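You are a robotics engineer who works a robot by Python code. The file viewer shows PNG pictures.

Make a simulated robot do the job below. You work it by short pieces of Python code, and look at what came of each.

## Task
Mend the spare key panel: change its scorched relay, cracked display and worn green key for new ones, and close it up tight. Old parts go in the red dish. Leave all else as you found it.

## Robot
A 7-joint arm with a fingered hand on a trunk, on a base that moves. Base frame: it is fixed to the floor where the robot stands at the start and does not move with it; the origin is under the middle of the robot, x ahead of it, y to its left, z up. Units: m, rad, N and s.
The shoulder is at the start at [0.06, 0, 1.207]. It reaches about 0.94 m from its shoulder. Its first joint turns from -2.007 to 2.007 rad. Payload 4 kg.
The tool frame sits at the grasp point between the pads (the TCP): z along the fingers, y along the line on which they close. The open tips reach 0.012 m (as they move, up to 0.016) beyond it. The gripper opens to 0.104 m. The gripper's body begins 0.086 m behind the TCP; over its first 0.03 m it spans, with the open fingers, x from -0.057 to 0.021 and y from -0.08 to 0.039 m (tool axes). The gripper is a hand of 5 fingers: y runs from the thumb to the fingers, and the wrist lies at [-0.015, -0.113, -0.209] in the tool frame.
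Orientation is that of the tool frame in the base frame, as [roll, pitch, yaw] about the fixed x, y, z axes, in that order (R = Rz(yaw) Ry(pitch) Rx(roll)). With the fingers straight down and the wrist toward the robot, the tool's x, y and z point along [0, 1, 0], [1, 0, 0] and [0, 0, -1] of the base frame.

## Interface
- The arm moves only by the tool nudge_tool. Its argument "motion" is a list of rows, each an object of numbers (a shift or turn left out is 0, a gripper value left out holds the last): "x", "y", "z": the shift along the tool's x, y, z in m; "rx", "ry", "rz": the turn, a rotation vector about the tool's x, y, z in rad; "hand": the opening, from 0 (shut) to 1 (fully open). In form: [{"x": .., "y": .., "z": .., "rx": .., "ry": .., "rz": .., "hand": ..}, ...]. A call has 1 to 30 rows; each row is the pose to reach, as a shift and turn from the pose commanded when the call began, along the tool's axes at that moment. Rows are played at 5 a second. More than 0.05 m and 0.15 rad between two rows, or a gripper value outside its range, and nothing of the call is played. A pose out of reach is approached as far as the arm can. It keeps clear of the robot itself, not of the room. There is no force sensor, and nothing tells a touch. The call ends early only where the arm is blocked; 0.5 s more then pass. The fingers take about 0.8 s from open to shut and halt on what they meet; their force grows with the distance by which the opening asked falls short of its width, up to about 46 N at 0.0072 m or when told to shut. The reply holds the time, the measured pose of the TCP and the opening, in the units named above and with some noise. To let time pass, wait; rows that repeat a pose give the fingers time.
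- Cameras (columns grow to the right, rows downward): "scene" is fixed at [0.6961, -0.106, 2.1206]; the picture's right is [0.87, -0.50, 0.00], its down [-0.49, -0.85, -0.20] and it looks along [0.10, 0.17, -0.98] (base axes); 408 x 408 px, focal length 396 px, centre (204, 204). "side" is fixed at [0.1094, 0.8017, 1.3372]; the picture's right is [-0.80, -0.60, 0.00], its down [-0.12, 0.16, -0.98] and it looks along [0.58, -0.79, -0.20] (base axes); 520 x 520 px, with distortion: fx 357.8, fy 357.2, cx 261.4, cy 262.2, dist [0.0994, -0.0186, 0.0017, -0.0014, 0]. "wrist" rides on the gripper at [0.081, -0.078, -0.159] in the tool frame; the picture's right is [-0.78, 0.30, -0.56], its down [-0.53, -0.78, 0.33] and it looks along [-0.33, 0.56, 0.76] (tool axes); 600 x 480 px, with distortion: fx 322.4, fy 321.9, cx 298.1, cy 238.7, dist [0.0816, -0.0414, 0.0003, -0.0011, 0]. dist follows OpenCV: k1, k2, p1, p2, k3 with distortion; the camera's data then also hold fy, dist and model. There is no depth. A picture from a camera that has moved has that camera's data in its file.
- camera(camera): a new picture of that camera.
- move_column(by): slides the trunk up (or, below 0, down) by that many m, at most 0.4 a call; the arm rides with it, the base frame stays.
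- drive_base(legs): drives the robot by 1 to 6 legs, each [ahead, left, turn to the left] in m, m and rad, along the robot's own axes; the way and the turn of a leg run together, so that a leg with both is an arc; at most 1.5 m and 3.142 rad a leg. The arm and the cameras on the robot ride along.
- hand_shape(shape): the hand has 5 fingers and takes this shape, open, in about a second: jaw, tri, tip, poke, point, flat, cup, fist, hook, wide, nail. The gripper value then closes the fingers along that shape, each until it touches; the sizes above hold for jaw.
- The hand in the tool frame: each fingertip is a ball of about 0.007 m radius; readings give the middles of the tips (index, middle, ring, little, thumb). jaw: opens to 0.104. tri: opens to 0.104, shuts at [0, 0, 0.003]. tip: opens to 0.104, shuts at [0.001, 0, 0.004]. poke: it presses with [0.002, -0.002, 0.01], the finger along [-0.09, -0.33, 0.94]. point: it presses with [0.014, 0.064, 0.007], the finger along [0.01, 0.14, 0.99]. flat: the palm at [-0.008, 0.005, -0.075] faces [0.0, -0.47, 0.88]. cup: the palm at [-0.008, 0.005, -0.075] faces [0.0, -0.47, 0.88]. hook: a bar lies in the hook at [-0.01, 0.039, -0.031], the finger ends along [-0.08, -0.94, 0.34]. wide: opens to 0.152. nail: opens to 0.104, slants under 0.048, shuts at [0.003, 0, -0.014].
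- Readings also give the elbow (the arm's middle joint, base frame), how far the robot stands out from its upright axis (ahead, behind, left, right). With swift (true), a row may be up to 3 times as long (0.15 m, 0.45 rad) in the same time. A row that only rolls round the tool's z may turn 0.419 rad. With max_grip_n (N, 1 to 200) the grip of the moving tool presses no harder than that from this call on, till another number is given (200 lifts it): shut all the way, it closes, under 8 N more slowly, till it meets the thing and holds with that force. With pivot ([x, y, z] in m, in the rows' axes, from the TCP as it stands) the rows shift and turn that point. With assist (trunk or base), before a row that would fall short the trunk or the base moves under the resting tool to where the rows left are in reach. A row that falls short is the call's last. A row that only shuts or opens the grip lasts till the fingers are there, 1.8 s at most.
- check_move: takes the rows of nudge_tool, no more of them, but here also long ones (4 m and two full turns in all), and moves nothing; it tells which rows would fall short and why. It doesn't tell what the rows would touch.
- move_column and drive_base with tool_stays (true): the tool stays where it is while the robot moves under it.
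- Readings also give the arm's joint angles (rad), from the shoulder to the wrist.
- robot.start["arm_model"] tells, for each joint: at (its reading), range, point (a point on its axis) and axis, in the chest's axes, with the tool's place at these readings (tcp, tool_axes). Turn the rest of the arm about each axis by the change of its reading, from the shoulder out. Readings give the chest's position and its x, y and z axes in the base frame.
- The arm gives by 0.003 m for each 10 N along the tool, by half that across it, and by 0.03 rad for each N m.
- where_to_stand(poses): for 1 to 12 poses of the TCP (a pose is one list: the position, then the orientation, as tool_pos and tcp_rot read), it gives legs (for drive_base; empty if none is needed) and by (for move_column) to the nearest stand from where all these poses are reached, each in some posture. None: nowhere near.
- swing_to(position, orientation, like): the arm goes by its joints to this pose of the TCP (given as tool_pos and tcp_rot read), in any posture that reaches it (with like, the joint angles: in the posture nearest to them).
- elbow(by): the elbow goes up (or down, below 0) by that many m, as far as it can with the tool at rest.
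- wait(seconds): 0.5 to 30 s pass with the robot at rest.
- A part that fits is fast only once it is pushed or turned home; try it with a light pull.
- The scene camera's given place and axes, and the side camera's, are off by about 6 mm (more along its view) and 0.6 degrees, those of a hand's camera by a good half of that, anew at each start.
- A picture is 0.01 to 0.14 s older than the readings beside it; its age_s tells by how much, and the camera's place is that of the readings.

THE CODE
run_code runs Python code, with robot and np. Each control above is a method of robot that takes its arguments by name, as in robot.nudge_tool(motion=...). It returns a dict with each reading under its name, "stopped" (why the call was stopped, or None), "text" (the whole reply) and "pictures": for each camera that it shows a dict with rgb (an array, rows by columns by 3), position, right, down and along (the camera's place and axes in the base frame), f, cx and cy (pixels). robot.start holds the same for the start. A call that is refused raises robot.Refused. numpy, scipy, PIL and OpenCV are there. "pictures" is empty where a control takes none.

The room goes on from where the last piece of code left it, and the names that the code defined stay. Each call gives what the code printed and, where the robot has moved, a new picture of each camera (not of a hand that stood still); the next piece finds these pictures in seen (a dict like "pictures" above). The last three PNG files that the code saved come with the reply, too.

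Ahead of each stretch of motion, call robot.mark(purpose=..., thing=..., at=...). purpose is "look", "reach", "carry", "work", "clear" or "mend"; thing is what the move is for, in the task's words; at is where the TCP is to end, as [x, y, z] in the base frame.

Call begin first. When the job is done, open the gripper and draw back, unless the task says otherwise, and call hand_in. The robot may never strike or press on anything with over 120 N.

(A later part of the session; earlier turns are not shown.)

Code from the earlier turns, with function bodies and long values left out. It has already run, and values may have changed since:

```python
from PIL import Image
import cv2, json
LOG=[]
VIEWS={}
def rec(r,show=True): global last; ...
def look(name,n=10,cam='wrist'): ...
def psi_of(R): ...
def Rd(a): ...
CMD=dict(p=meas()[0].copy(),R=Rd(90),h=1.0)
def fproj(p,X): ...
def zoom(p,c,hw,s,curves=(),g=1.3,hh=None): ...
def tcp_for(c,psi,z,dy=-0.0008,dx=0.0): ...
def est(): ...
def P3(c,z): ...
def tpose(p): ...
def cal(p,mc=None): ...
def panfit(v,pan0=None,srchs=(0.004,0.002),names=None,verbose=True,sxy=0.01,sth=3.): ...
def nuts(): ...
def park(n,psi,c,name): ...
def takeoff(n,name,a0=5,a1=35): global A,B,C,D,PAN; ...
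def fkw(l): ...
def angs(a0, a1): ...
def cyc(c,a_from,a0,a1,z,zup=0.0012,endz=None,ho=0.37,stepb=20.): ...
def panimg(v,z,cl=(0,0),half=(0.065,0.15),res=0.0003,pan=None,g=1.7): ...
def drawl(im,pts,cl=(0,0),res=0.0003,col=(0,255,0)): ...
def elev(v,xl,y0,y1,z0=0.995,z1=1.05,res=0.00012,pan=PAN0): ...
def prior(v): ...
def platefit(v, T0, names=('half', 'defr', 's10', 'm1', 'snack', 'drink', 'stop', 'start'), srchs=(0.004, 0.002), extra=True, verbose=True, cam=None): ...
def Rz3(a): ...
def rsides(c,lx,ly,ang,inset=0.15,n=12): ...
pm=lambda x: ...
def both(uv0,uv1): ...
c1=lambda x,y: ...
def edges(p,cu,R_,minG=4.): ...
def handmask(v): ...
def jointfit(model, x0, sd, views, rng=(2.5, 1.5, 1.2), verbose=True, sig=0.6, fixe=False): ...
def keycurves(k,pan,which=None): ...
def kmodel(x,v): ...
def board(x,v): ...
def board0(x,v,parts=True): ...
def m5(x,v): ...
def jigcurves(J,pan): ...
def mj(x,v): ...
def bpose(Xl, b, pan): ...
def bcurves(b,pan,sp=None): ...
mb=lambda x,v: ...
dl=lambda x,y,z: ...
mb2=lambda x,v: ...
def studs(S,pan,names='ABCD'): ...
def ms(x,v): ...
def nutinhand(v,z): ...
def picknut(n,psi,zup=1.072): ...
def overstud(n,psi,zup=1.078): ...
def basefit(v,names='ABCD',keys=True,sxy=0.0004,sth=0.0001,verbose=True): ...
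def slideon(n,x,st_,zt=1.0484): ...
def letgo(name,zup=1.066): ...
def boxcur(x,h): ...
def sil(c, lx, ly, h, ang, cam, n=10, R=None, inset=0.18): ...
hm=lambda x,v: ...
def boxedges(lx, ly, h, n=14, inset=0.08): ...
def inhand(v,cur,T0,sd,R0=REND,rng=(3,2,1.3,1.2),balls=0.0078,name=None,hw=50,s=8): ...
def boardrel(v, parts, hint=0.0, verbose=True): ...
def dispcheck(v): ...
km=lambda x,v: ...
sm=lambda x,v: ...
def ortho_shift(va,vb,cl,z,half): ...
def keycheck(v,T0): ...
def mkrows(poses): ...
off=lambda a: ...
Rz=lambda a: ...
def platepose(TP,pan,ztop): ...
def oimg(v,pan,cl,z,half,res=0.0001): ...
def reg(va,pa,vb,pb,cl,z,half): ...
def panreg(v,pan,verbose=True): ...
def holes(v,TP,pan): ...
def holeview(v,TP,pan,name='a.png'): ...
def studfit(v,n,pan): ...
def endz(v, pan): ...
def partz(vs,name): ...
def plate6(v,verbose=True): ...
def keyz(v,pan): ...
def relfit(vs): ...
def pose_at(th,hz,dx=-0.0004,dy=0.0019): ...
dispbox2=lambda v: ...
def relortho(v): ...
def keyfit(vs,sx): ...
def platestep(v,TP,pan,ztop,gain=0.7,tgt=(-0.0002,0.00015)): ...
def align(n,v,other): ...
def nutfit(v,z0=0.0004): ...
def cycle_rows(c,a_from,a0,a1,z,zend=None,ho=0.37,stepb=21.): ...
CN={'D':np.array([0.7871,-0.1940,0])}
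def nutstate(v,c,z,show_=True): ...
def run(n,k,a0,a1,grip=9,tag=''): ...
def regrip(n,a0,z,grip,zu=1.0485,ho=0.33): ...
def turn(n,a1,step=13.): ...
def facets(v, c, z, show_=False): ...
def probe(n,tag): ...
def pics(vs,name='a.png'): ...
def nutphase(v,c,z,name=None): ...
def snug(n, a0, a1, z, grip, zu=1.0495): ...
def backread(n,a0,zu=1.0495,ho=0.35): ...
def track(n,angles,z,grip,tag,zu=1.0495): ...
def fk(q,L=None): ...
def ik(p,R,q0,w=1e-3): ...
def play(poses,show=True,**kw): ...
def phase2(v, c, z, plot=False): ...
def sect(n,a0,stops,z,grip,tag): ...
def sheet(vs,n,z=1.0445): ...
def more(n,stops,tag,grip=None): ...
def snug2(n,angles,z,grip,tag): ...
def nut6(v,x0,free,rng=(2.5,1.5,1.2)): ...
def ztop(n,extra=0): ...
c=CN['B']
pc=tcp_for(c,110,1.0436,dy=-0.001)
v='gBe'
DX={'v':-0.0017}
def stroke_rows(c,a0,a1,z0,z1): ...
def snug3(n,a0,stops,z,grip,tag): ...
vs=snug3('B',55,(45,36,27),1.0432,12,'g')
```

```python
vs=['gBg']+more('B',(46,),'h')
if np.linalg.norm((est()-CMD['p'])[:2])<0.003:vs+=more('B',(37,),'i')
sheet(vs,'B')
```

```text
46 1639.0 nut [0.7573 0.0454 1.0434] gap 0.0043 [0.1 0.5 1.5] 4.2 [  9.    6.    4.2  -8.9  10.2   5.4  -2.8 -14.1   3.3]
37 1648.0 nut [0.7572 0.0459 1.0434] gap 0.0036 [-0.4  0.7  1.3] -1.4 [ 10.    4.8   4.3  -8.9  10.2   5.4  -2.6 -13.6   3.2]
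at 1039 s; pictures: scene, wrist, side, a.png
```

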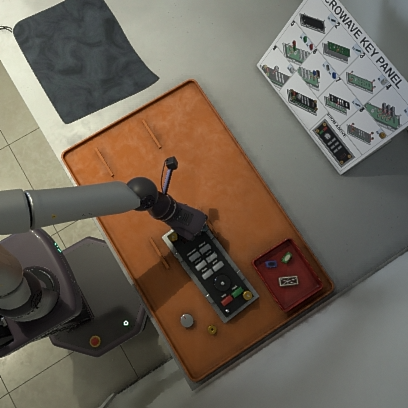

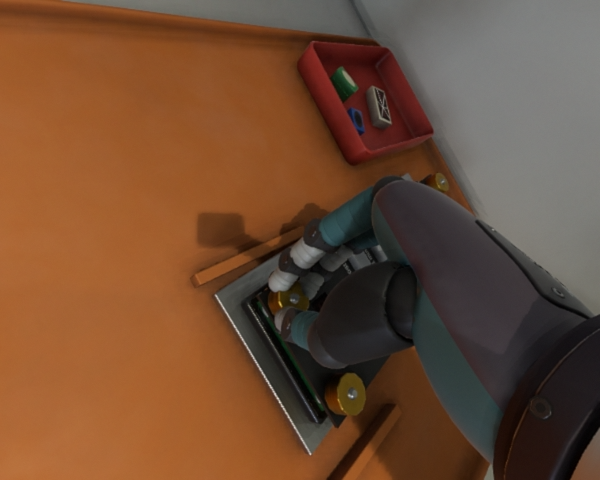

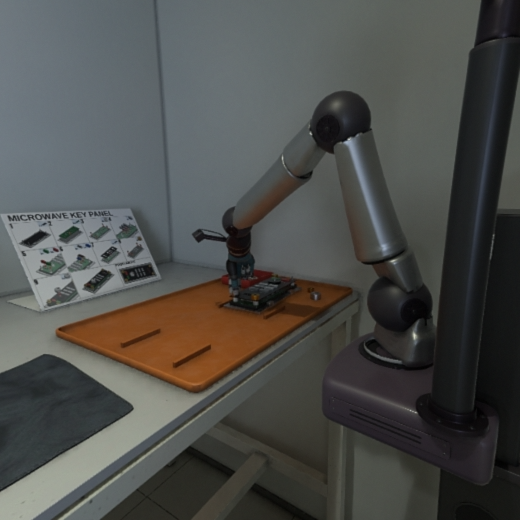

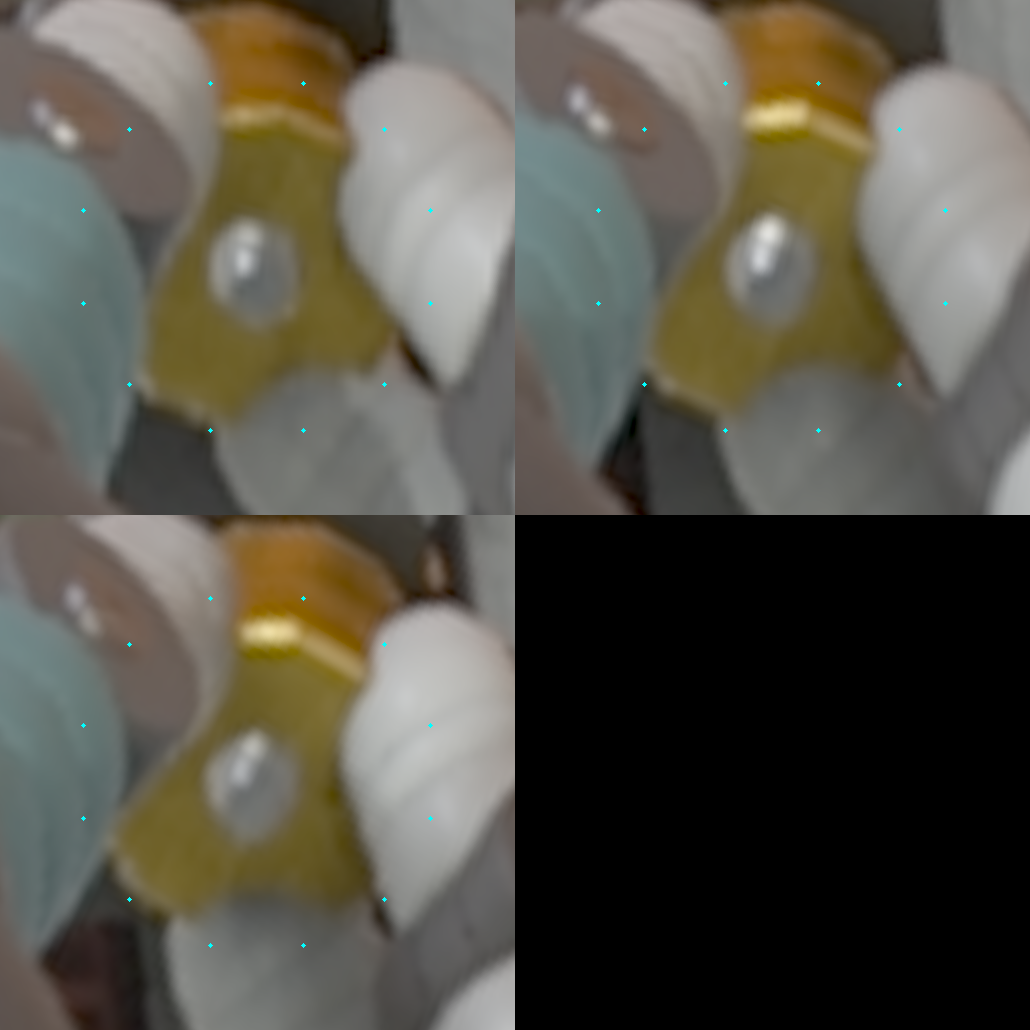

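```python
vs=['sBi0']
for i,a in enumerate((27,17,7)):
    if np.linalg.norm((est()-CMD['p'])[:2])<0.003:vs+=more('B',(a,),'j%d'%i)
sheet(vs,'B')
```

```text
27 1658.0 nut [0.7573 0.0452 1.0436] gap 0.0034 [ 0.4 -0.2  1. ] 1.2 [ 10.    4.8   4.3  -8.9  10.2   5.4  -4.3 -13.9   2.4]
17 1668.0 nut [0.7569 0.0447 1.0432] gap 0.0034 [ 0.2 -0.1  1.7] 3.0 [ 10.    4.8   4.3  -8.9  10.2   5.4  -4.3 -13.9   2.4]
7 1678.0 nut [0.7572 0.0451 1.0431] gap 0.0037 [1.2 0.3 1.6] 2.5 [  9.8   3.8   3.4  -8.9  10.2   5.4  -5.3 -14.1   2.7]
at 1041 s; pictures: scene, wrist, side, a.png
```

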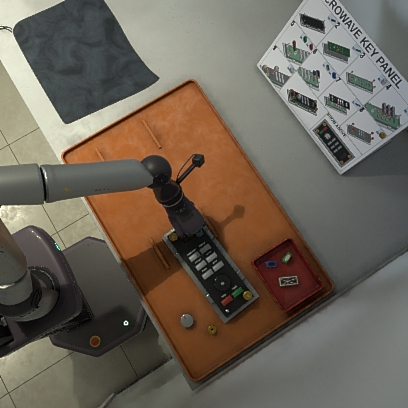

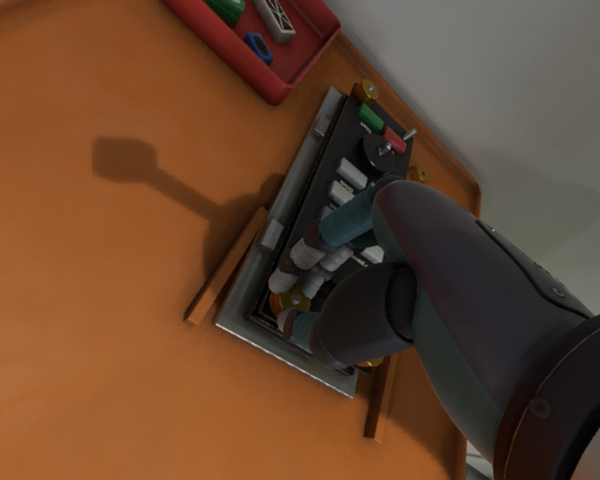

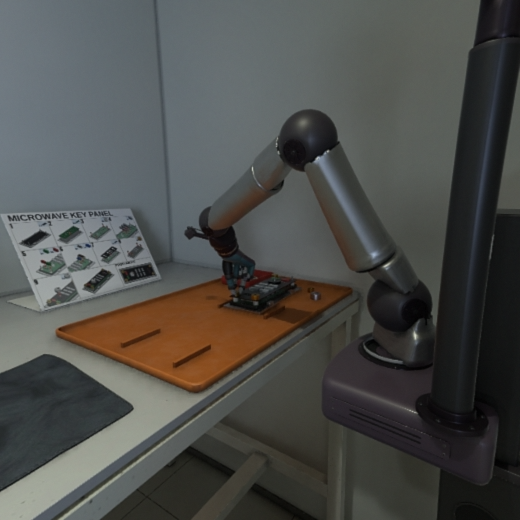

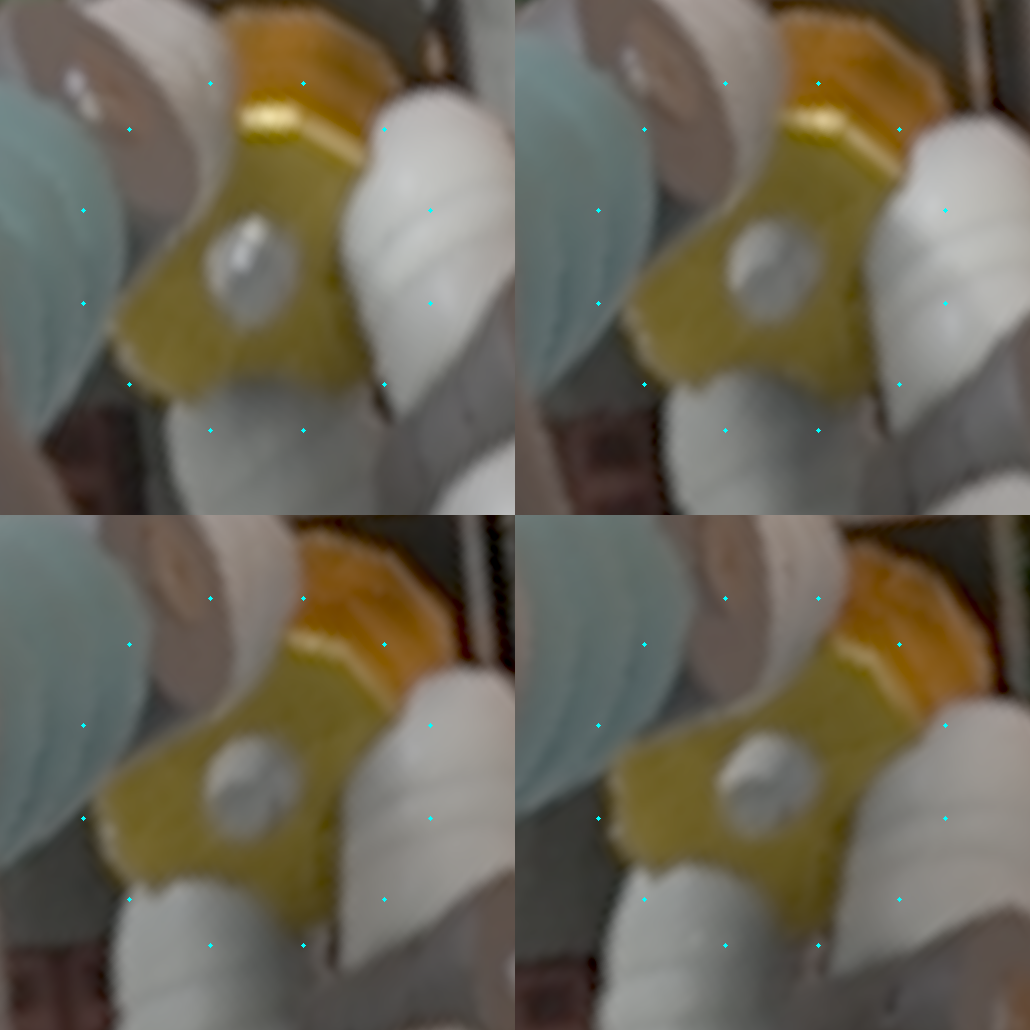

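```python
vs=['sBj20']
for i,a in enumerate((-5,-17,-29,-41,-53)):
    if np.linalg.norm((est()-CMD['p'])[:2])<0.003:vs+=more('B',(a,),'k%d'%i)
sheet(vs,'B')
```

```text
-5 1690.0 nut [0.7571 0.0457 1.0436] gap 0.0019 [ 1.3 -0.   2.1] 1.4 [  9.8   3.8   3.4  -8.    9.3   5.2  -6.1 -13.9   3.4]
-17 1702.0 nut [0.7573 0.0449 1.0429] gap 0.0024 [ 1.3 -1.1  2.3] -0.6 [  9.2   4.4   2.4  -8.4   9.9   5.1  -6.1 -13.9   3.4]
-29 1714.0 nut [0.7582 0.0446 1.0429] gap 0.0022 [ 1.5 -1.3  2.2] 0.8 [  9.2   4.7   3.6  -8.4   9.9   5.1  -6.1 -13.9   3.4]
-41 1726.0 nut [0.7588 0.0453 1.0432] gap 0.0019 [ 1.9 -0.8  1.8] -0.2 [  9.2   3.9   3.8  -9.4  10.1   5.9  -6.1 -13.9   3.4]
-53 1738.0 nut [0.7577 0.0457 1.0434] gap 0.0024 [ 2.1 -0.8  3.1] 2.8 [  9.2   3.9   3.8  -8.5  11.6   6.3  -6.4 -13.5   3.1]
at 1045 s; pictures: scene, wrist, side, a.png
```

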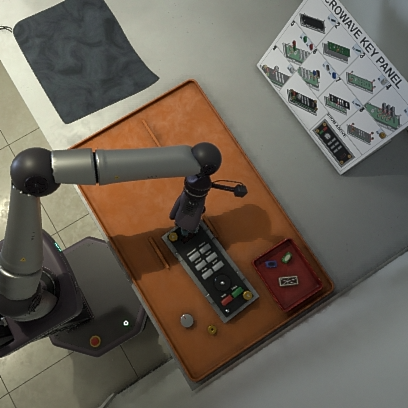

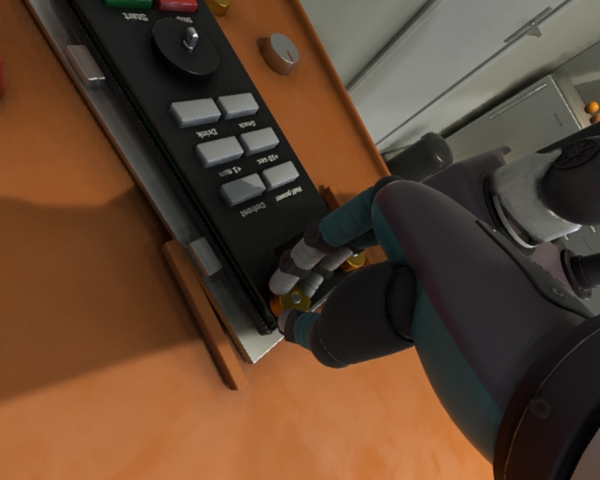

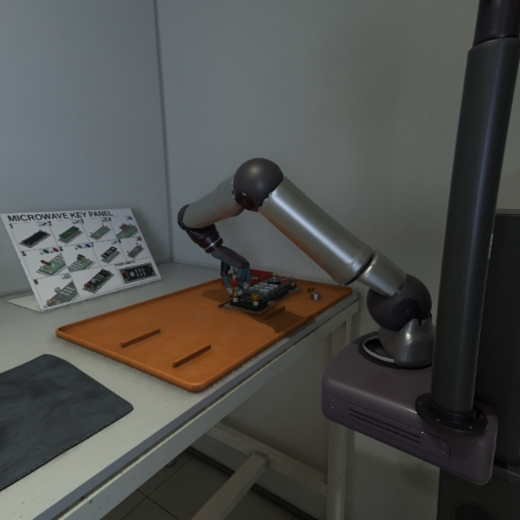

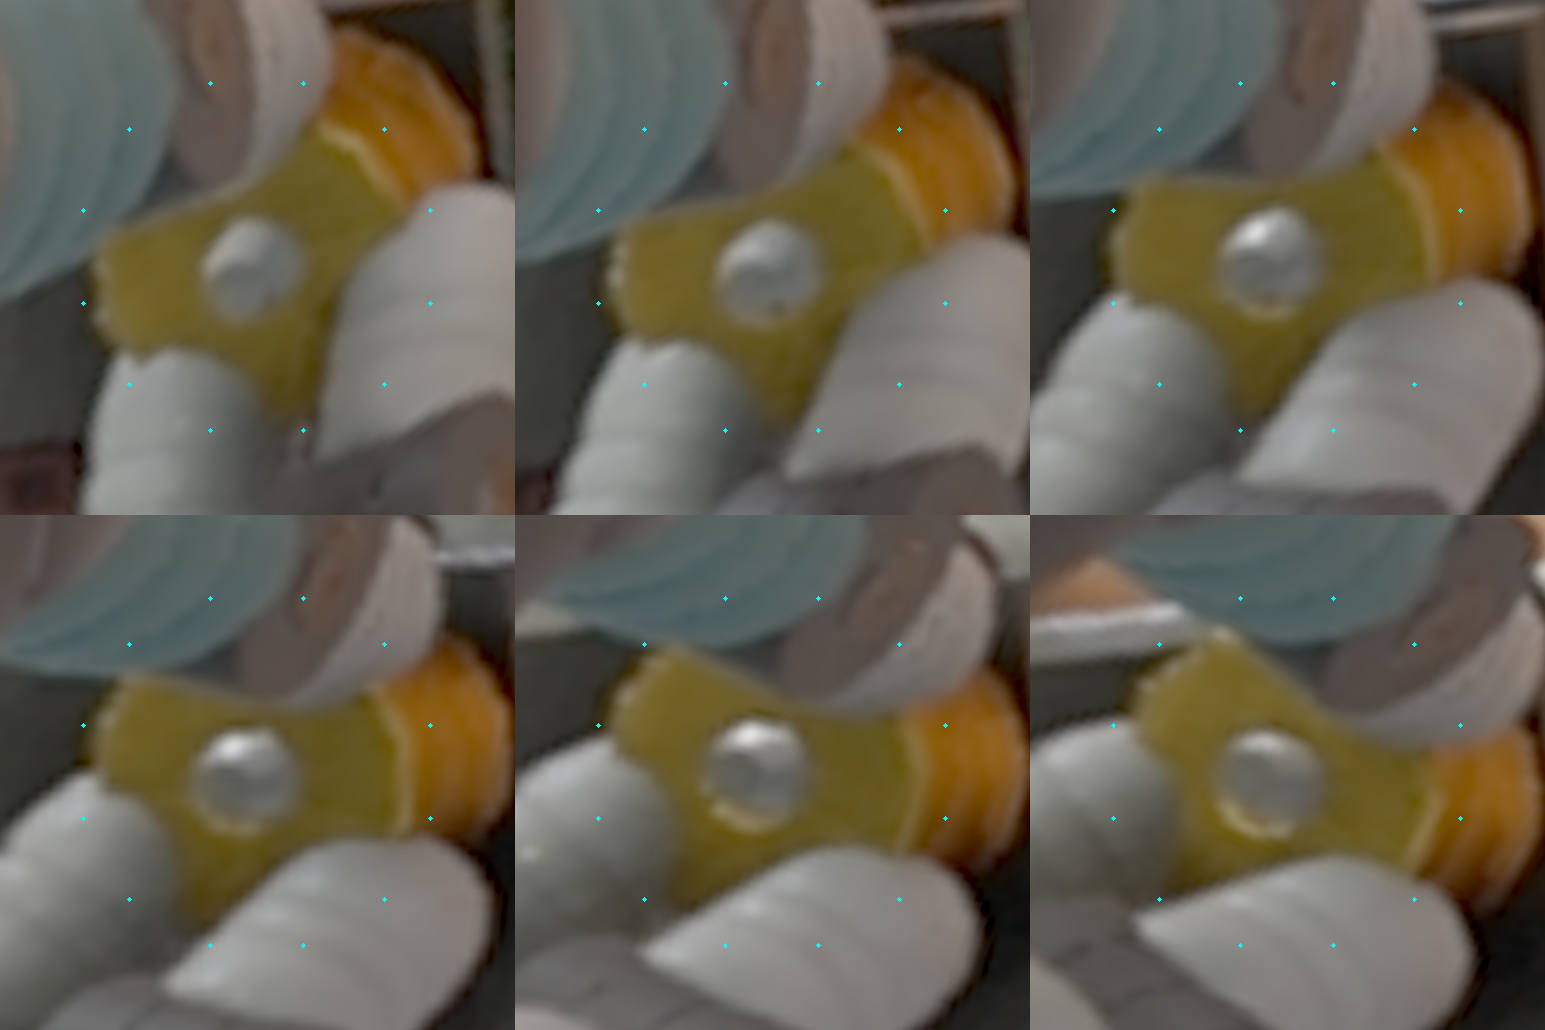

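```python
def snug4(n,a0,stops,z,grip,tag):
    c=CN[n];a1=round(psi_of(CMD['R']),2);p0=CMD['p'].copy();k=int(np.ceil(abs(a0-a1)/21));pc=tcp_for(c,a0,z,dy=-0.001,dx=DX['v'])
    rows=[(p0,Rd(a1),0.37),(P3(c,1.046),Rd(a1),0.37)]+[(P3(c,1.046),Rd(a1+(a0-a1)*i/k),0.37) for i in range(1,k+1)]
    play(rows+[(pc,Rd(a0),0.29),(pc,Rd(a0),0.0)],show=False,max_grip_n=7)
    v='g%s%s'%(n,tag);look(v,10);prior(v);print('gap',last['finger_gap'],np.round((est()-CMD['p'])*1e3,1),np.array(last['fingertips'])[[0,1,4]].ravel()*1e3)
    vs=[v]
    for i,a in enumerate(stops):
        if np.linalg.norm((est()-CMD['p'])[:2])>0.003:print('pushed off');break
        vs+=more(n,(a,),tag+str(i),grip)
    sheet(vs,n);return vs
DX['v']=-0.0015;CN['B']=np.array([0.7574,0.0452,0.])
vs=snug4('B',130,(118,106,94,82,70),1.0432,11,'l')
```

```text
gap 0.0078 [ 2.1 -2.4  1.4] [  8.6  10.6   4.9  -9.2  10.1   4.8  -1.6 -15.2   3.2]
pushed off
at 1051 s; pictures: scene, wrist, side, a.png
```

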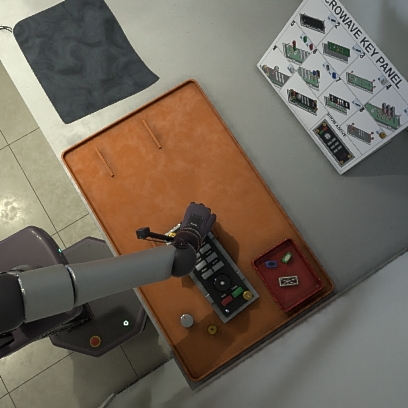

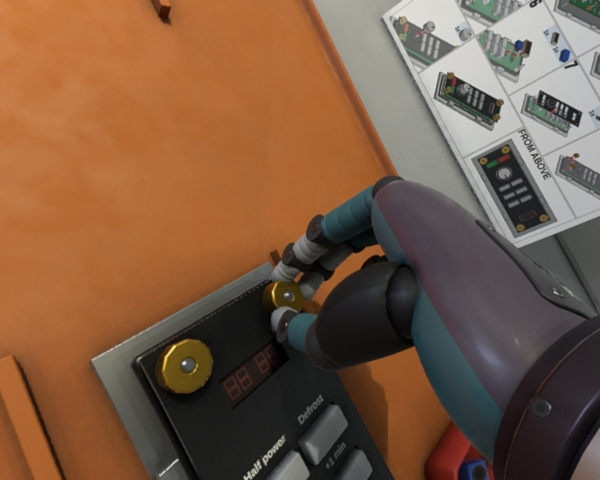

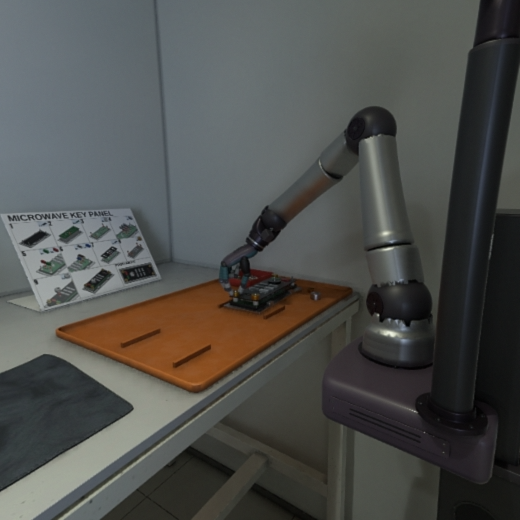

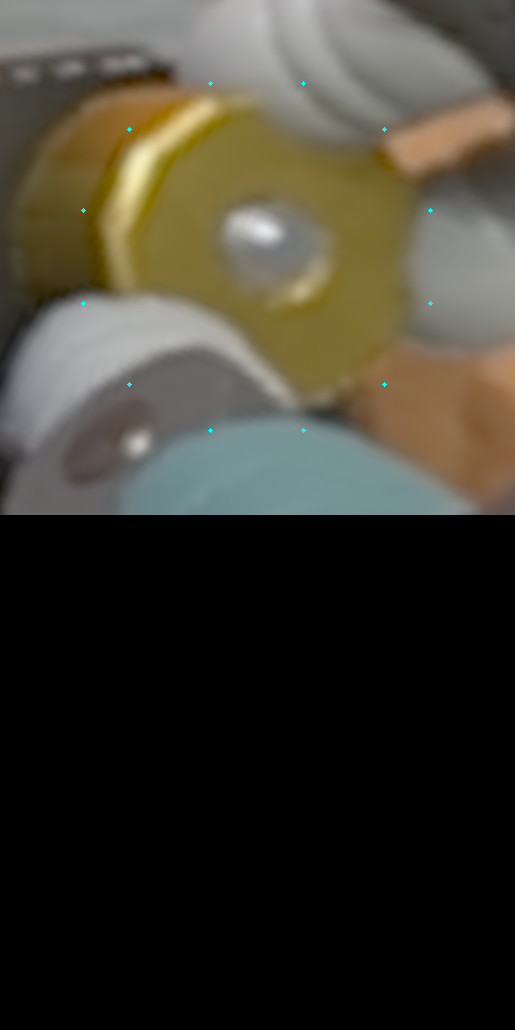

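```python
DX['v']=-0.0005;CN['B']=np.array([0.7576,0.0448,0.])
vs=['gBl']
for i,a in enumerate((118,106,94,82,70)):
    if i==0 or np.linalg.norm((est()-CMD['p'])[:2])<0.0035:vs+=more('B',(a,),'m%d'%i,10)
sheet(vs,'B')
```

```text
118 1750.0 nut [0.7587 0.045  1.0426] gap 0.0025 [ 4.2 -6.   2.6] 0.3 [10.9 11.5  5.4 -9.7  1.   0.  -3.6 -9.   2.3]
at 1052 s; pictures: scene, wrist, side, a.png
```

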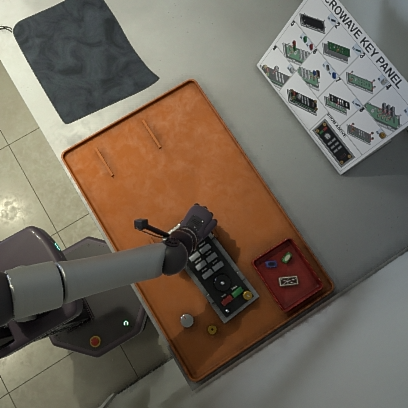

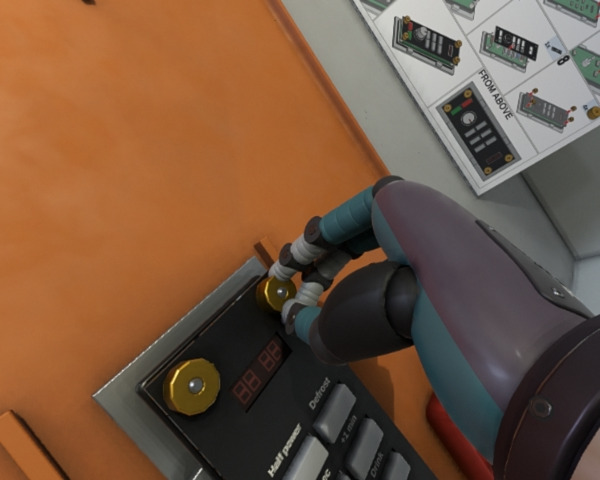

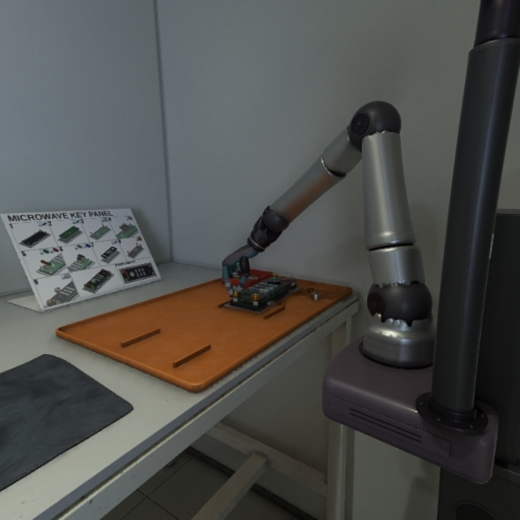

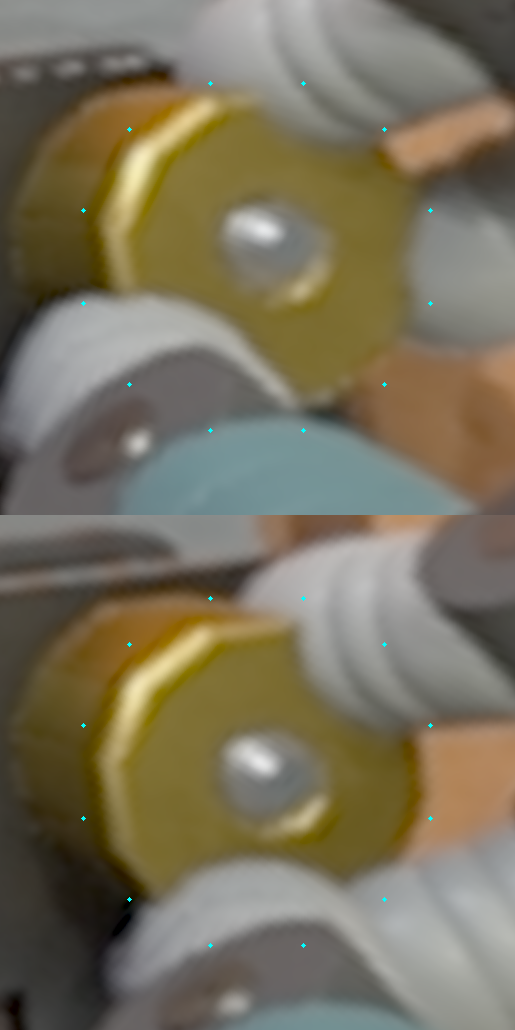

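```python
HG={'v':0.135}
def stroke_rows(c,a0,a1,z0,z1):
    A=angs(a0,a1);return [(tcp_for(c,a,z0+(z1-z0)*(a-a0)/(a1-a0),dy=-0.001,dx=DX['v']),Rd(a),HG['v']) for a in A]
def snug4(n,a0,stops,z,grip,tag):
    c=CN[n];a1=round(psi_of(CMD['R']),2);p0=CMD['p'].copy();k=int(np.ceil(abs(a0-a1)/21));pc=tcp_for(c,a0,z,dy=-0.001,dx=DX['v'])
    rows=[(p0,Rd(a1),0.37),(P3(c,1.046),Rd(a1),0.37)]+[(P3(c,1.046),Rd(a1+(a0-a1)*i/k),0.37) for i in range(1,k+1)]
    play(rows+[(pc,Rd(a0),0.29),(pc,Rd(a0),HG['v'])],show=False,max_grip_n=grip)
    v='g%s%s'%(n,tag);look(v,10);prior(v);print('gap',last['finger_gap'],np.round((est()-CMD['p'])*1e3,1),np.array(last['fingertips'])[[0,1,4]].ravel()*1e3)
    vs=[v]
    for i,a in enumerate(stops):
        if np.linalg.norm((est()-CMD['p'])[:2])>0.0035:print('pushed off');break
        vs+=more(n,(a,),tag+str(i),grip)
    sheet(vs,n);return vs
DX['v']=-0.001;CN['B']=np.array([0.7576,0.0452,0.])
vs=snug4('B',130,(118,106,94,82,70),1.044,15,'n')
```

```text
gap 0.0138 [ 1.  -0.9  0.6] [  9.3  12.2   3.4  -9.   12.5   3.1   0.5 -14.2   3. ]
118 1762.0 nut [0.757  0.0439 1.0431] gap 0.0103 [ 0.4 -2.8  0.8] -0.7 [  8.9  12.    3.6  -9.1  11.6   3.6   0.3 -16.5   2.8]
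106 1774.0 nut [0.7567 0.0448 1.0433] gap 0.0114 [ 0.7 -1.6  0.6] 0.1 [  9.5  10.8   4.2  -7.7  11.6   2.9   0.3 -16.5   2.8]
94 1786.0 nut [0.7566 0.0448 1.043 ] gap 0.0113 [-0.3 -1.8  0.2] -1.4 [  7.9  12.4   3.9  -7.8  12.6   4.2  -0.8 -16.3   2.7]
82 1798.0 nut [0.7569 0.045  1.0427] gap 0.0111 [ 0.3 -1.2  0.9] 1.7 [  8.6  11.4   4.2  -8.   10.9   4.7  -0.4 -17.1   3.9]
70 1810.0 nut [0.7572 0.0452 1.0427] gap 0.0138 [ 0.  -1.4  0.4] 2.2 [  8.6  12.9   4.5  -9.3  13.4   3.7  -0.4 -17.1   3.9]
at 1064 s; pictures: scene, wrist, side, a.png
```

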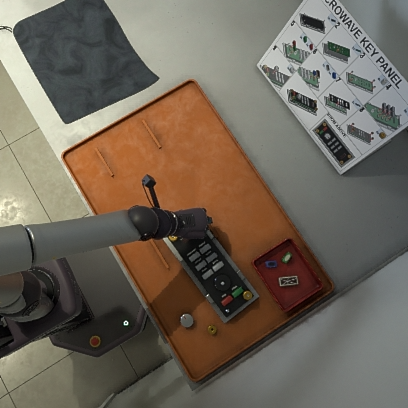

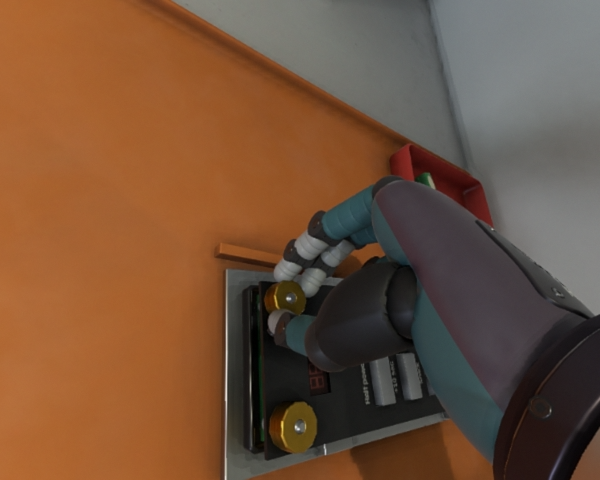

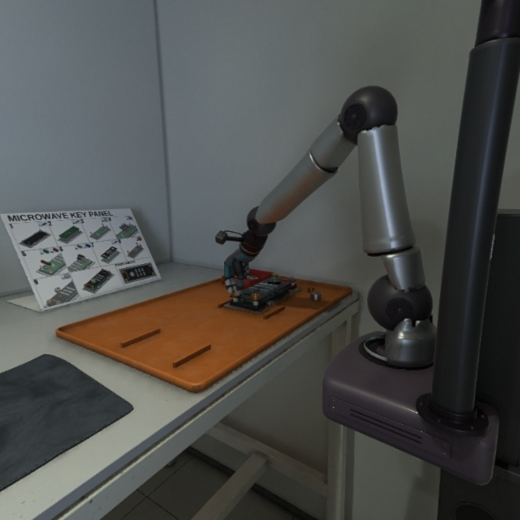

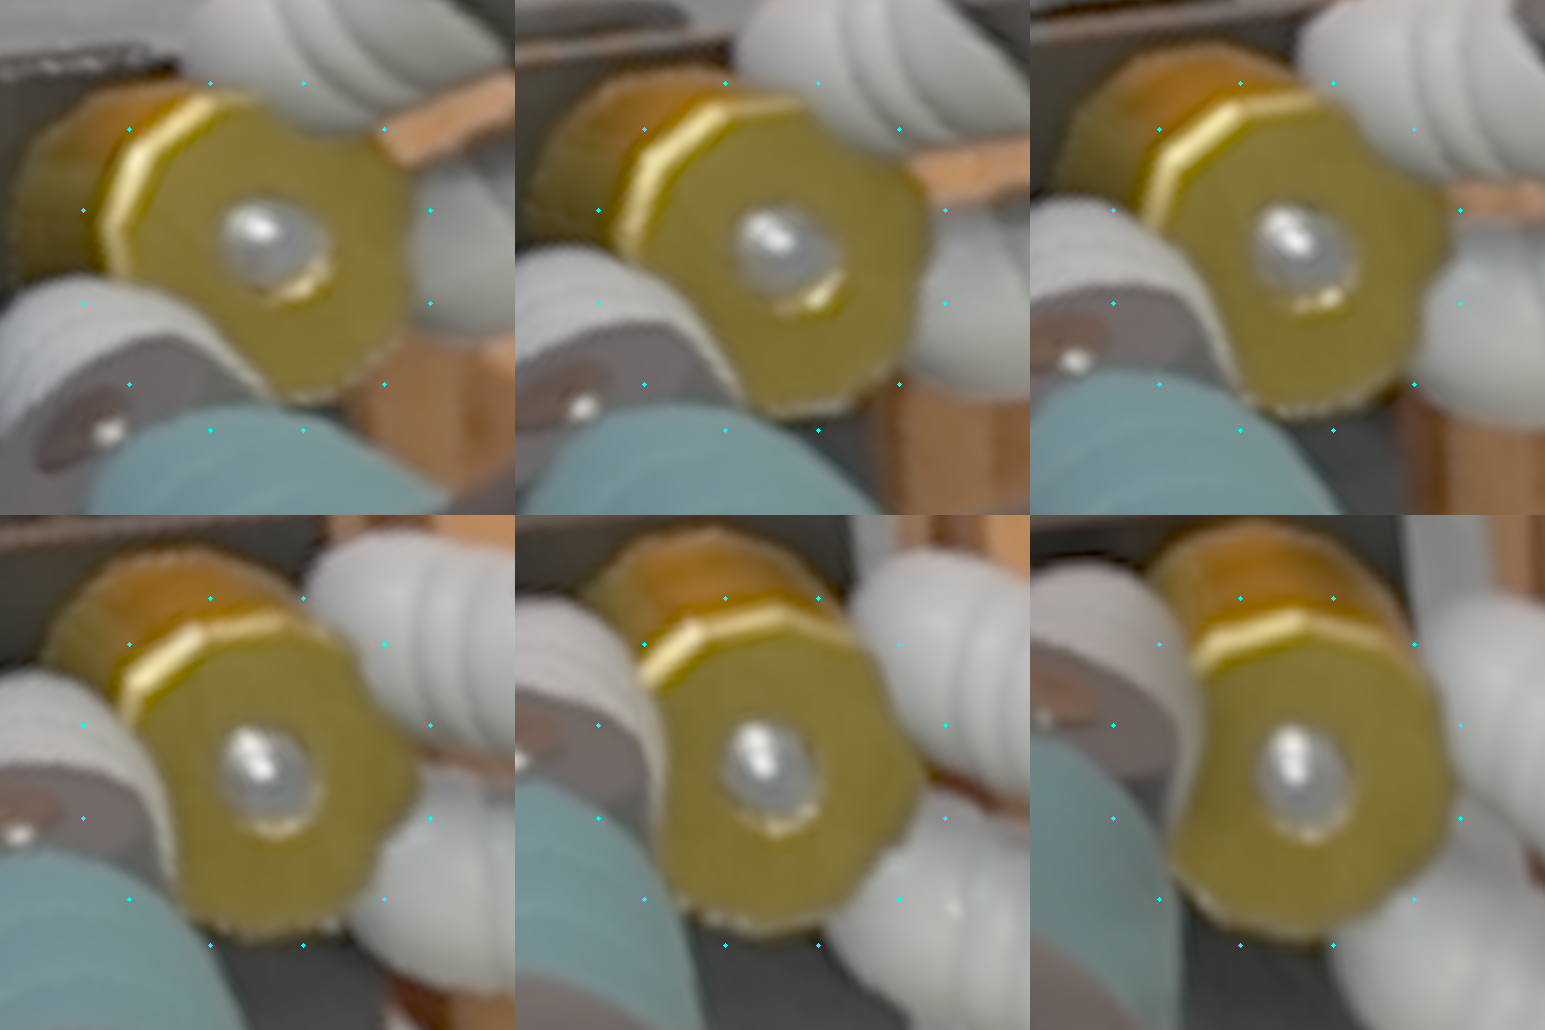

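```python
for k,p in list(VIEWS.items())[:40]:
    s=p.get('st') or {};print(k,s.get('clock'),s.get('tool_pos'),None if not s else round(np.degrees(s['tcp_rot'][2])),s.get('finger_gap'))
print(len(VIEWS),list(VIEWS)[40:])
for L in LOG[5:36]:print(L['clock'],L['tool_pos'],round(np.degrees(L['tcp_rot'][2])),L['finger_gap'],L['shape'])
```

```text
w0 0.0 [0.2571, -0.233, 1.2428] 90 0.1037
w1 2.2 [0.4905, -0.1309, 1.2415] 90 0.1037
w2 3.9 [0.4892, -0.1297, 1.1524] 90 0.1037
w3 4.8 [0.4889, -0.1306, 1.1518] 90 0.102
w4 7.1 [0.6178, -0.0682, 1.1391] 55 0.0755
w5 9.6 [0.7263, -0.1151, 1.1247] 3 0.061
k0 11.2 [0.729, -0.129, 1.0515] 3 0.0514
k1 13.2 [0.7301, -0.1305, 1.0511] 3 0.0275
k2 15.3 [0.7297, -0.1318, 1.0866] 3 0.0176
k3 17.4 [0.6131, -0.1692, 1.0295] 3 0.0186
k4 18.8 [0.6147, -0.1684, 1.0103] 3 0.0194
k5 21.5 [0.6139, -0.1674, 1.0503] 3 0.0515
a0 24.2 [0.6872, 0.0434, 1.0691] -70 0.0417
a1 27.2 [0.6873, 0.0429, 1.0442] -64 0.0143
a2 32.3 [0.6896, 0.0445, 1.0454] 116 0.0131
a3 36.8 [0.6876, 0.0427, 1.0449] -64 0.0329
a4 38.3 [0.6873, 0.0428, 1.0453] -64 0.0146
a5 43.5 [0.6894, 0.0447, 1.0465] 116 0.0146
a6 44.3 [0.6896, 0.0442, 1.0469] 116 0.0143
a7 49.9 [0.6886, 0.045, 1.0449] -64 0.0158
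a8 54.9 [0.6878, 0.0429, 1.0478] 116 0.0162
a_s4 65.0 [0.6875, 0.0435, 1.047] 116 0.0159
a_s5 75.8 [0.6891, 0.045, 1.0493] 116 0.0149
a_s6 83.8 [0.6888, 0.0447, 1.0489] 116 0.0153
a_s7 91.9 [0.6877, 0.0432, 1.0478] 116 0.0164
a_s8 99.6 [0.6874, 0.0437, 1.0482] 116 0.0145
b0 103.1 [0.7525, 0.0459, 1.0444] 35 0.0337
b1 106.0 [0.7528, 0.0457, 1.0445] 116 0.0104
d0 110.3 [0.7652, -0.1944, 1.0434] 73 0.0349
d1 112.6 [0.7655, -0.1948, 1.0433] 113 0.0165
c0 116.7 [0.7012, -0.197, 1.0447] 27 0.0313
c1 119.6 [0.7002, -0.1985, 1.0452] 90 0.0143
p0 125.3 [0.6351, 0.1004, 1.1042] 15 0.0001
p1 127.3 [0.6344, 0.1014, 1.0523] 15 0.0001
p2 132.9 [0.6363, 0.1021, 1.0542] 15 0.0001
p3 135.9 [0.6436, 0.1004, 1.0532] 15 0.0959
p4 142.8 [0.6452, 0.1, 1.0567] 15 0.0959
p5 149.3 [0.7116, 0.1058, 1.0514] 15 0.0959
p6 154.0 [0.7099, 0.1056, 1.0498] 15 0.0959
p7 159.5 [0.7128, 0.105, 1.0515] 15 0.0959
307 ['p8', 'p9', 'p10', 'p11', 'p12_0', 'p12_1', 'p12_2', 'p13', 'p14_0', 'p14_1', 'p14_2', 'p15_0', 'p15_1', 'q0', 'd2', 'd3', 'parkD', 't0B', 't1B', 'parkB', 't0A', 't1A', 'parkA', 't0C', 'c2', 'c3_0', 'c3_1', 'c4_0', 'c4_1', 'c4_2', 'c4_3', 'c5_0', 'c5_1', 'c5_2', 'c5_3', 'c6', 'c7', 'parkC', 'f0', 'f1', 'f2', 'f3', 'f4', 'f5', 'f6', 'r0', 'r1', 'r2', 'r3', 'r4', 'r5', 'r6', 'm0', 'm1', 'm2', 'm3', 'm4', 'n0B', 'n1B', 'n2B', 'n3B', 'n0C', 'n1C', 'n2C', 'n3C', 's0', 's1', 's2', 's3', 's4', 's5', 's6', 's7', 's8', 's9', 's10', 's11', 's12', 's13', 's14', 'u0', 'u1', 'u2', 'u3', 'u4', 'u5', 'u6', 'u7', 'u8', 'u9', 'u10', 'u11', 'u12', 'g0', 'g1', 'g2', 'g3', 'g4', 'g5', 'g6', 'g7', 'g8', 'g9', 'g10', 'g11', 'g12', 'g13', 'g14', 'g15', 'k10', 'k11', 'k12', 'k13', 'k14', 'k15', 'h0', 'h1', 'h2', 'h3', 'h3b', 'h4', 'h5', 'h6', 'h7', 'h8', 'h9', 'h10', 'i0', 'i1', 'i2', 'i2b', 'i3', 'i4', 'i5', 'i6', 'i7',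 'i8', 'i9', 'i10', 'i11', 'i12', 'j0', 'j1', 'j2', 'j3', 'j4', 'j5', 'j6', 'j7', 'j8', 'n0D', 'n1D', 'n2D', 'nD1', 'nD_318', 'nD_476', 'nD_634', 'nD_792', 'nD_950', 'nD_1108', 'nD_1266', 'nD_1424', 'tD_a', 'tD_b', 'tD_c', 'tD_d', 'tD_e', 'tD_f', 'tD_g', 'tD_h', 'sD_1', 'sD_2', 'tD_i', 'sD_3', 'sD_4', 'trD0', 'trD1', 'trD2', 'trD3', 'trD4', 'trD5', 'trDb0', 'trDb1', 'trDb2', 'trDb3', 'trDb4', 'Dend', 'Dend2', 'n0A', 'n1A', 'n2A', 'nA_158', 'nA_pull', 'nA_up', 'nA_258', 'nA_466', 'nA_674', 'nA_882', 'nA_1090', 'nA_1298', 'sAa0', 'sAa1', 'sAa2', 'sAa3', 'sAa4', 'sAa5', 'sAb0', 'sAb1', 'sAb2', 'sAb3', 'sAc0', 'sAc1', 'sAc2', 'gAd', 'sAd0', 'sAd1', 'sAd2', 'nB_208', 'nB_416', 'nB_624', 'nB_832', 'nB_1040', 'nB_1248', 'sBa0', 'sBa1', 'sBa2', 'sBa3', 'sBb0', 'sBb1', 'sBb2', 'sBb3', 'sBc0', 'sBc1', 'sBc2', 'sBc3', 'gBd', 'sBd0', 'sBd1', 'sBd2', 'oB', 'gBe', 'sBe0', 'sBe1', 'sBe2', 'gBf', 'sBf00', 'sBf10', 'sBf20', 'gBg', 'sBh0', 'sBi0', 'sBj00', 'sBj10', 'sBj20', 'sBk00', 'sBk10', 'sBk20', 'sBk30', 'sBk40', 'gBl', 'sBm00', 'gBn', 'sBn00', 'sBn10', 'sBn20', 'sBn30', 'sBn40']
11.2 [0.729, -0.129, 1.0515] 3 0.0514 tri
13.2 [0.7301, -0.1305, 1.0511] 3 0.0275 tri
15.3 [0.7297, -0.1318, 1.0866] 3 0.0176 tri
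17.4 [0.6131, -0.1692, 1.0295] 3 0.0186 tri
18.8 [0.6147, -0.1684, 1.0103] 3 0.0194 tri
21.5 [0.6139, -0.1674, 1.0503] 3 0.0515 tri
24.2 [0.6872, 0.0434, 1.0691] -70 0.0417 tri
27.2 [0.6873, 0.0429, 1.0442] -64 0.0143 tri
32.3 [0.6896, 0.0445, 1.0454] 116 0.0131 tri
36.8 [0.6876, 0.0427, 1.0449] -64 0.0329 tri
38.3 [0.6873, 0.0428, 1.0453] -64 0.0146 tri
43.5 [0.6894, 0.0447, 1.0465] 116 0.0146 tri
44.3 [0.6896, 0.0442, 1.0469] 116 0.0143 tri
49.9 [0.6886, 0.045, 1.0449] -64 0.0158 tri
54.9 [0.6878, 0.0429, 1.0478] 116 0.0162 tri
59.9 [0.6875, 0.0424, 1.0454] -64 0.0149 tri
65.0 [0.6875, 0.0435, 1.047] 116 0.0159 tri
70.7 [0.6869, 0.0431, 1.0447] -64 0.0157 tri
75.8 [0.6891, 0.045, 1.0493] 116 0.0149 tri
83.8 [0.6888, 0.0447, 1.0489] 116 0.0153 tri
91.9 [0.6877, 0.0432, 1.0478] 116 0.0164 tri
99.6 [0.6874, 0.0437, 1.0482] 116 0.0145 tri
103.1 [0.7525, 0.0459, 1.0444] 35 0.0337 tri
106.0 [0.7528, 0.0457, 1.0445] 116 0.0104 tri
110.3 [0.7652, -0.1944, 1.0434] 73 0.0349 tri
112.6 [0.7655, -0.1948, 1.0433] 113 0.0165 tri
116.7 [0.7012, -0.197, 1.0447] 27 0.0313 tri
119.6 [0.7002, -0.1985, 1.0452] 90 0.0143 tri
123.7 [0.6349, 0.1003, 1.1041] 15 0.0398 tri
125.3 [0.6351, 0.1004, 1.1042] 15 0.0001 point
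127.3 [0.6344, 0.1014, 1.0523] 15 0.0001 point
at 1064 s; pictures: none, as the robot has not moved
```

```python
def crop(v,c,z=1.0435,hw=24,s=10,g=1.8):
    p=cal(VIEWS[v]);x=nutstate(v,np.array(c),z)[0];im=zoom(p,fproj(p,x)[0],hw,s,[],g).copy()
    cv2.putText(im,'%s %d z%.1f'%(v,round(psi_of(tpose(VIEWS[v])[1])),(x[2]-1)*1e3),(5,20),cv2.FONT_HERSHEY_SIMPLEX,0.6,(0,255,255),2);return im
for k in ['trD%d'%i for i in range(6)]+['trDb%d'%i for i in range(5)]+['Dend','Dend2']:print(k,round(psi_of(tpose(VIEWS[k])[1])),end='; ')
B0=[0.7535,0.0455,0];D0=[0.7665,-0.1952,0];C0=[0.701,-0.1987,0]
r1=[crop('b0',B0),crop('sBi0',CN['B']),crop('sBa2',CN['B']),crop('sAd0',CN['A'])]
kd=min(['trD%d'%i for i in range(6)]+['trDb%d'%i for i in range(5)],key=lambda k:abs(psi_of(tpose(VIEWS[k])[1])-73))
r2=[crop('d0',D0),crop('sBn40',CN['B']),crop(kd,CN['D']),crop('sAc0',CN['A'])]
Image.fromarray(np.vstack([np.hstack(r1),np.hstack(r2)])).save('a.png')
```

```text
trD0 -17; trD1 -27; trD2 -37; trD3 -47; trD4 -57; trD5 -67; trDb0 -17; trDb1 -28; trDb2 -39; trDb3 -50; trDb4 -61; Dend -52; Dend2 45;
at 1064 s; pictures: a.png
```

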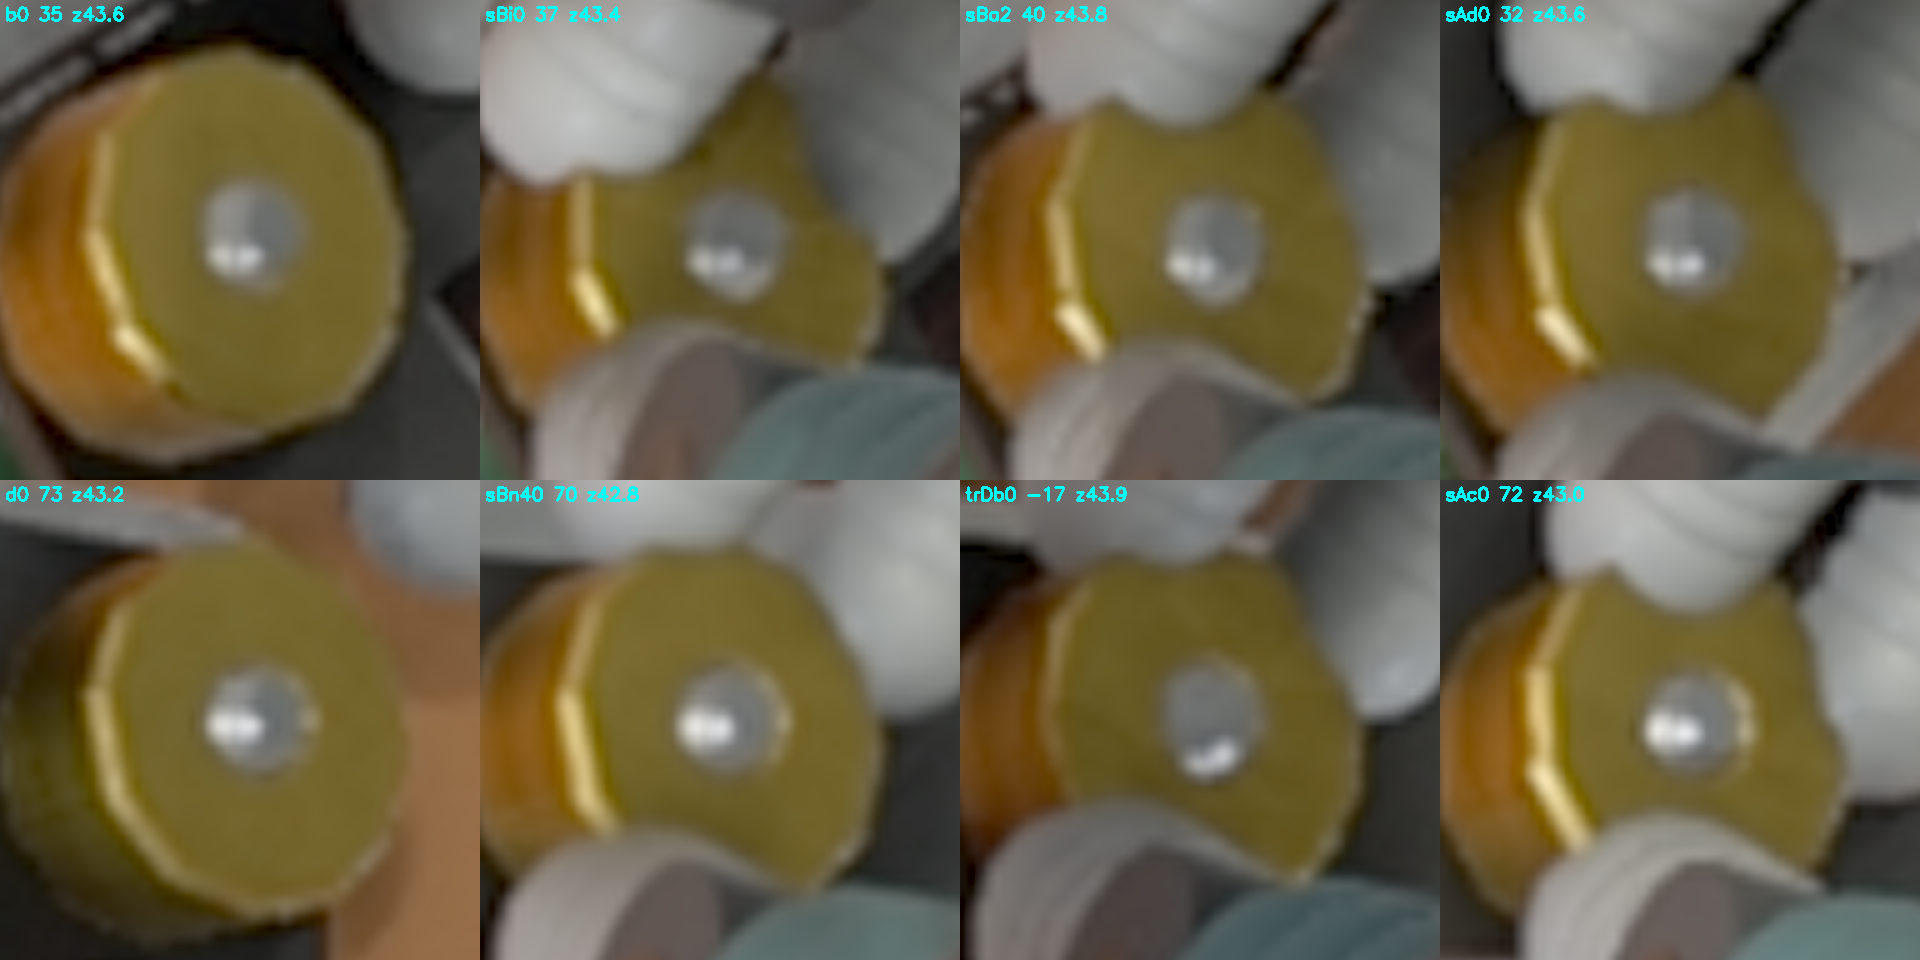

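```python
HG['v']=0.03;DX['v']=-0.0025;CN['B']=np.array([0.7573,0.0453,0.])
vs=snug4('B',70,(58,46,34,22,10),1.0434,13,'o')
```

```text
gap 0.008 [ 0.1 -1.3  1.6] [  8.6   5.8   4.1  -9.   10.9   3.8   1.4 -14.7   3.5]
58 1822.0 nut [0.7578 0.0462 1.0422] gap 0.0066 [2.4 3.2 1.5] 5.8 [ 8.   1.8  1.3 -9.  10.9  3.8  6.9 -7.   1.2]
pushed off
at 1068 s; pictures: scene, wrist, side, a.png
```

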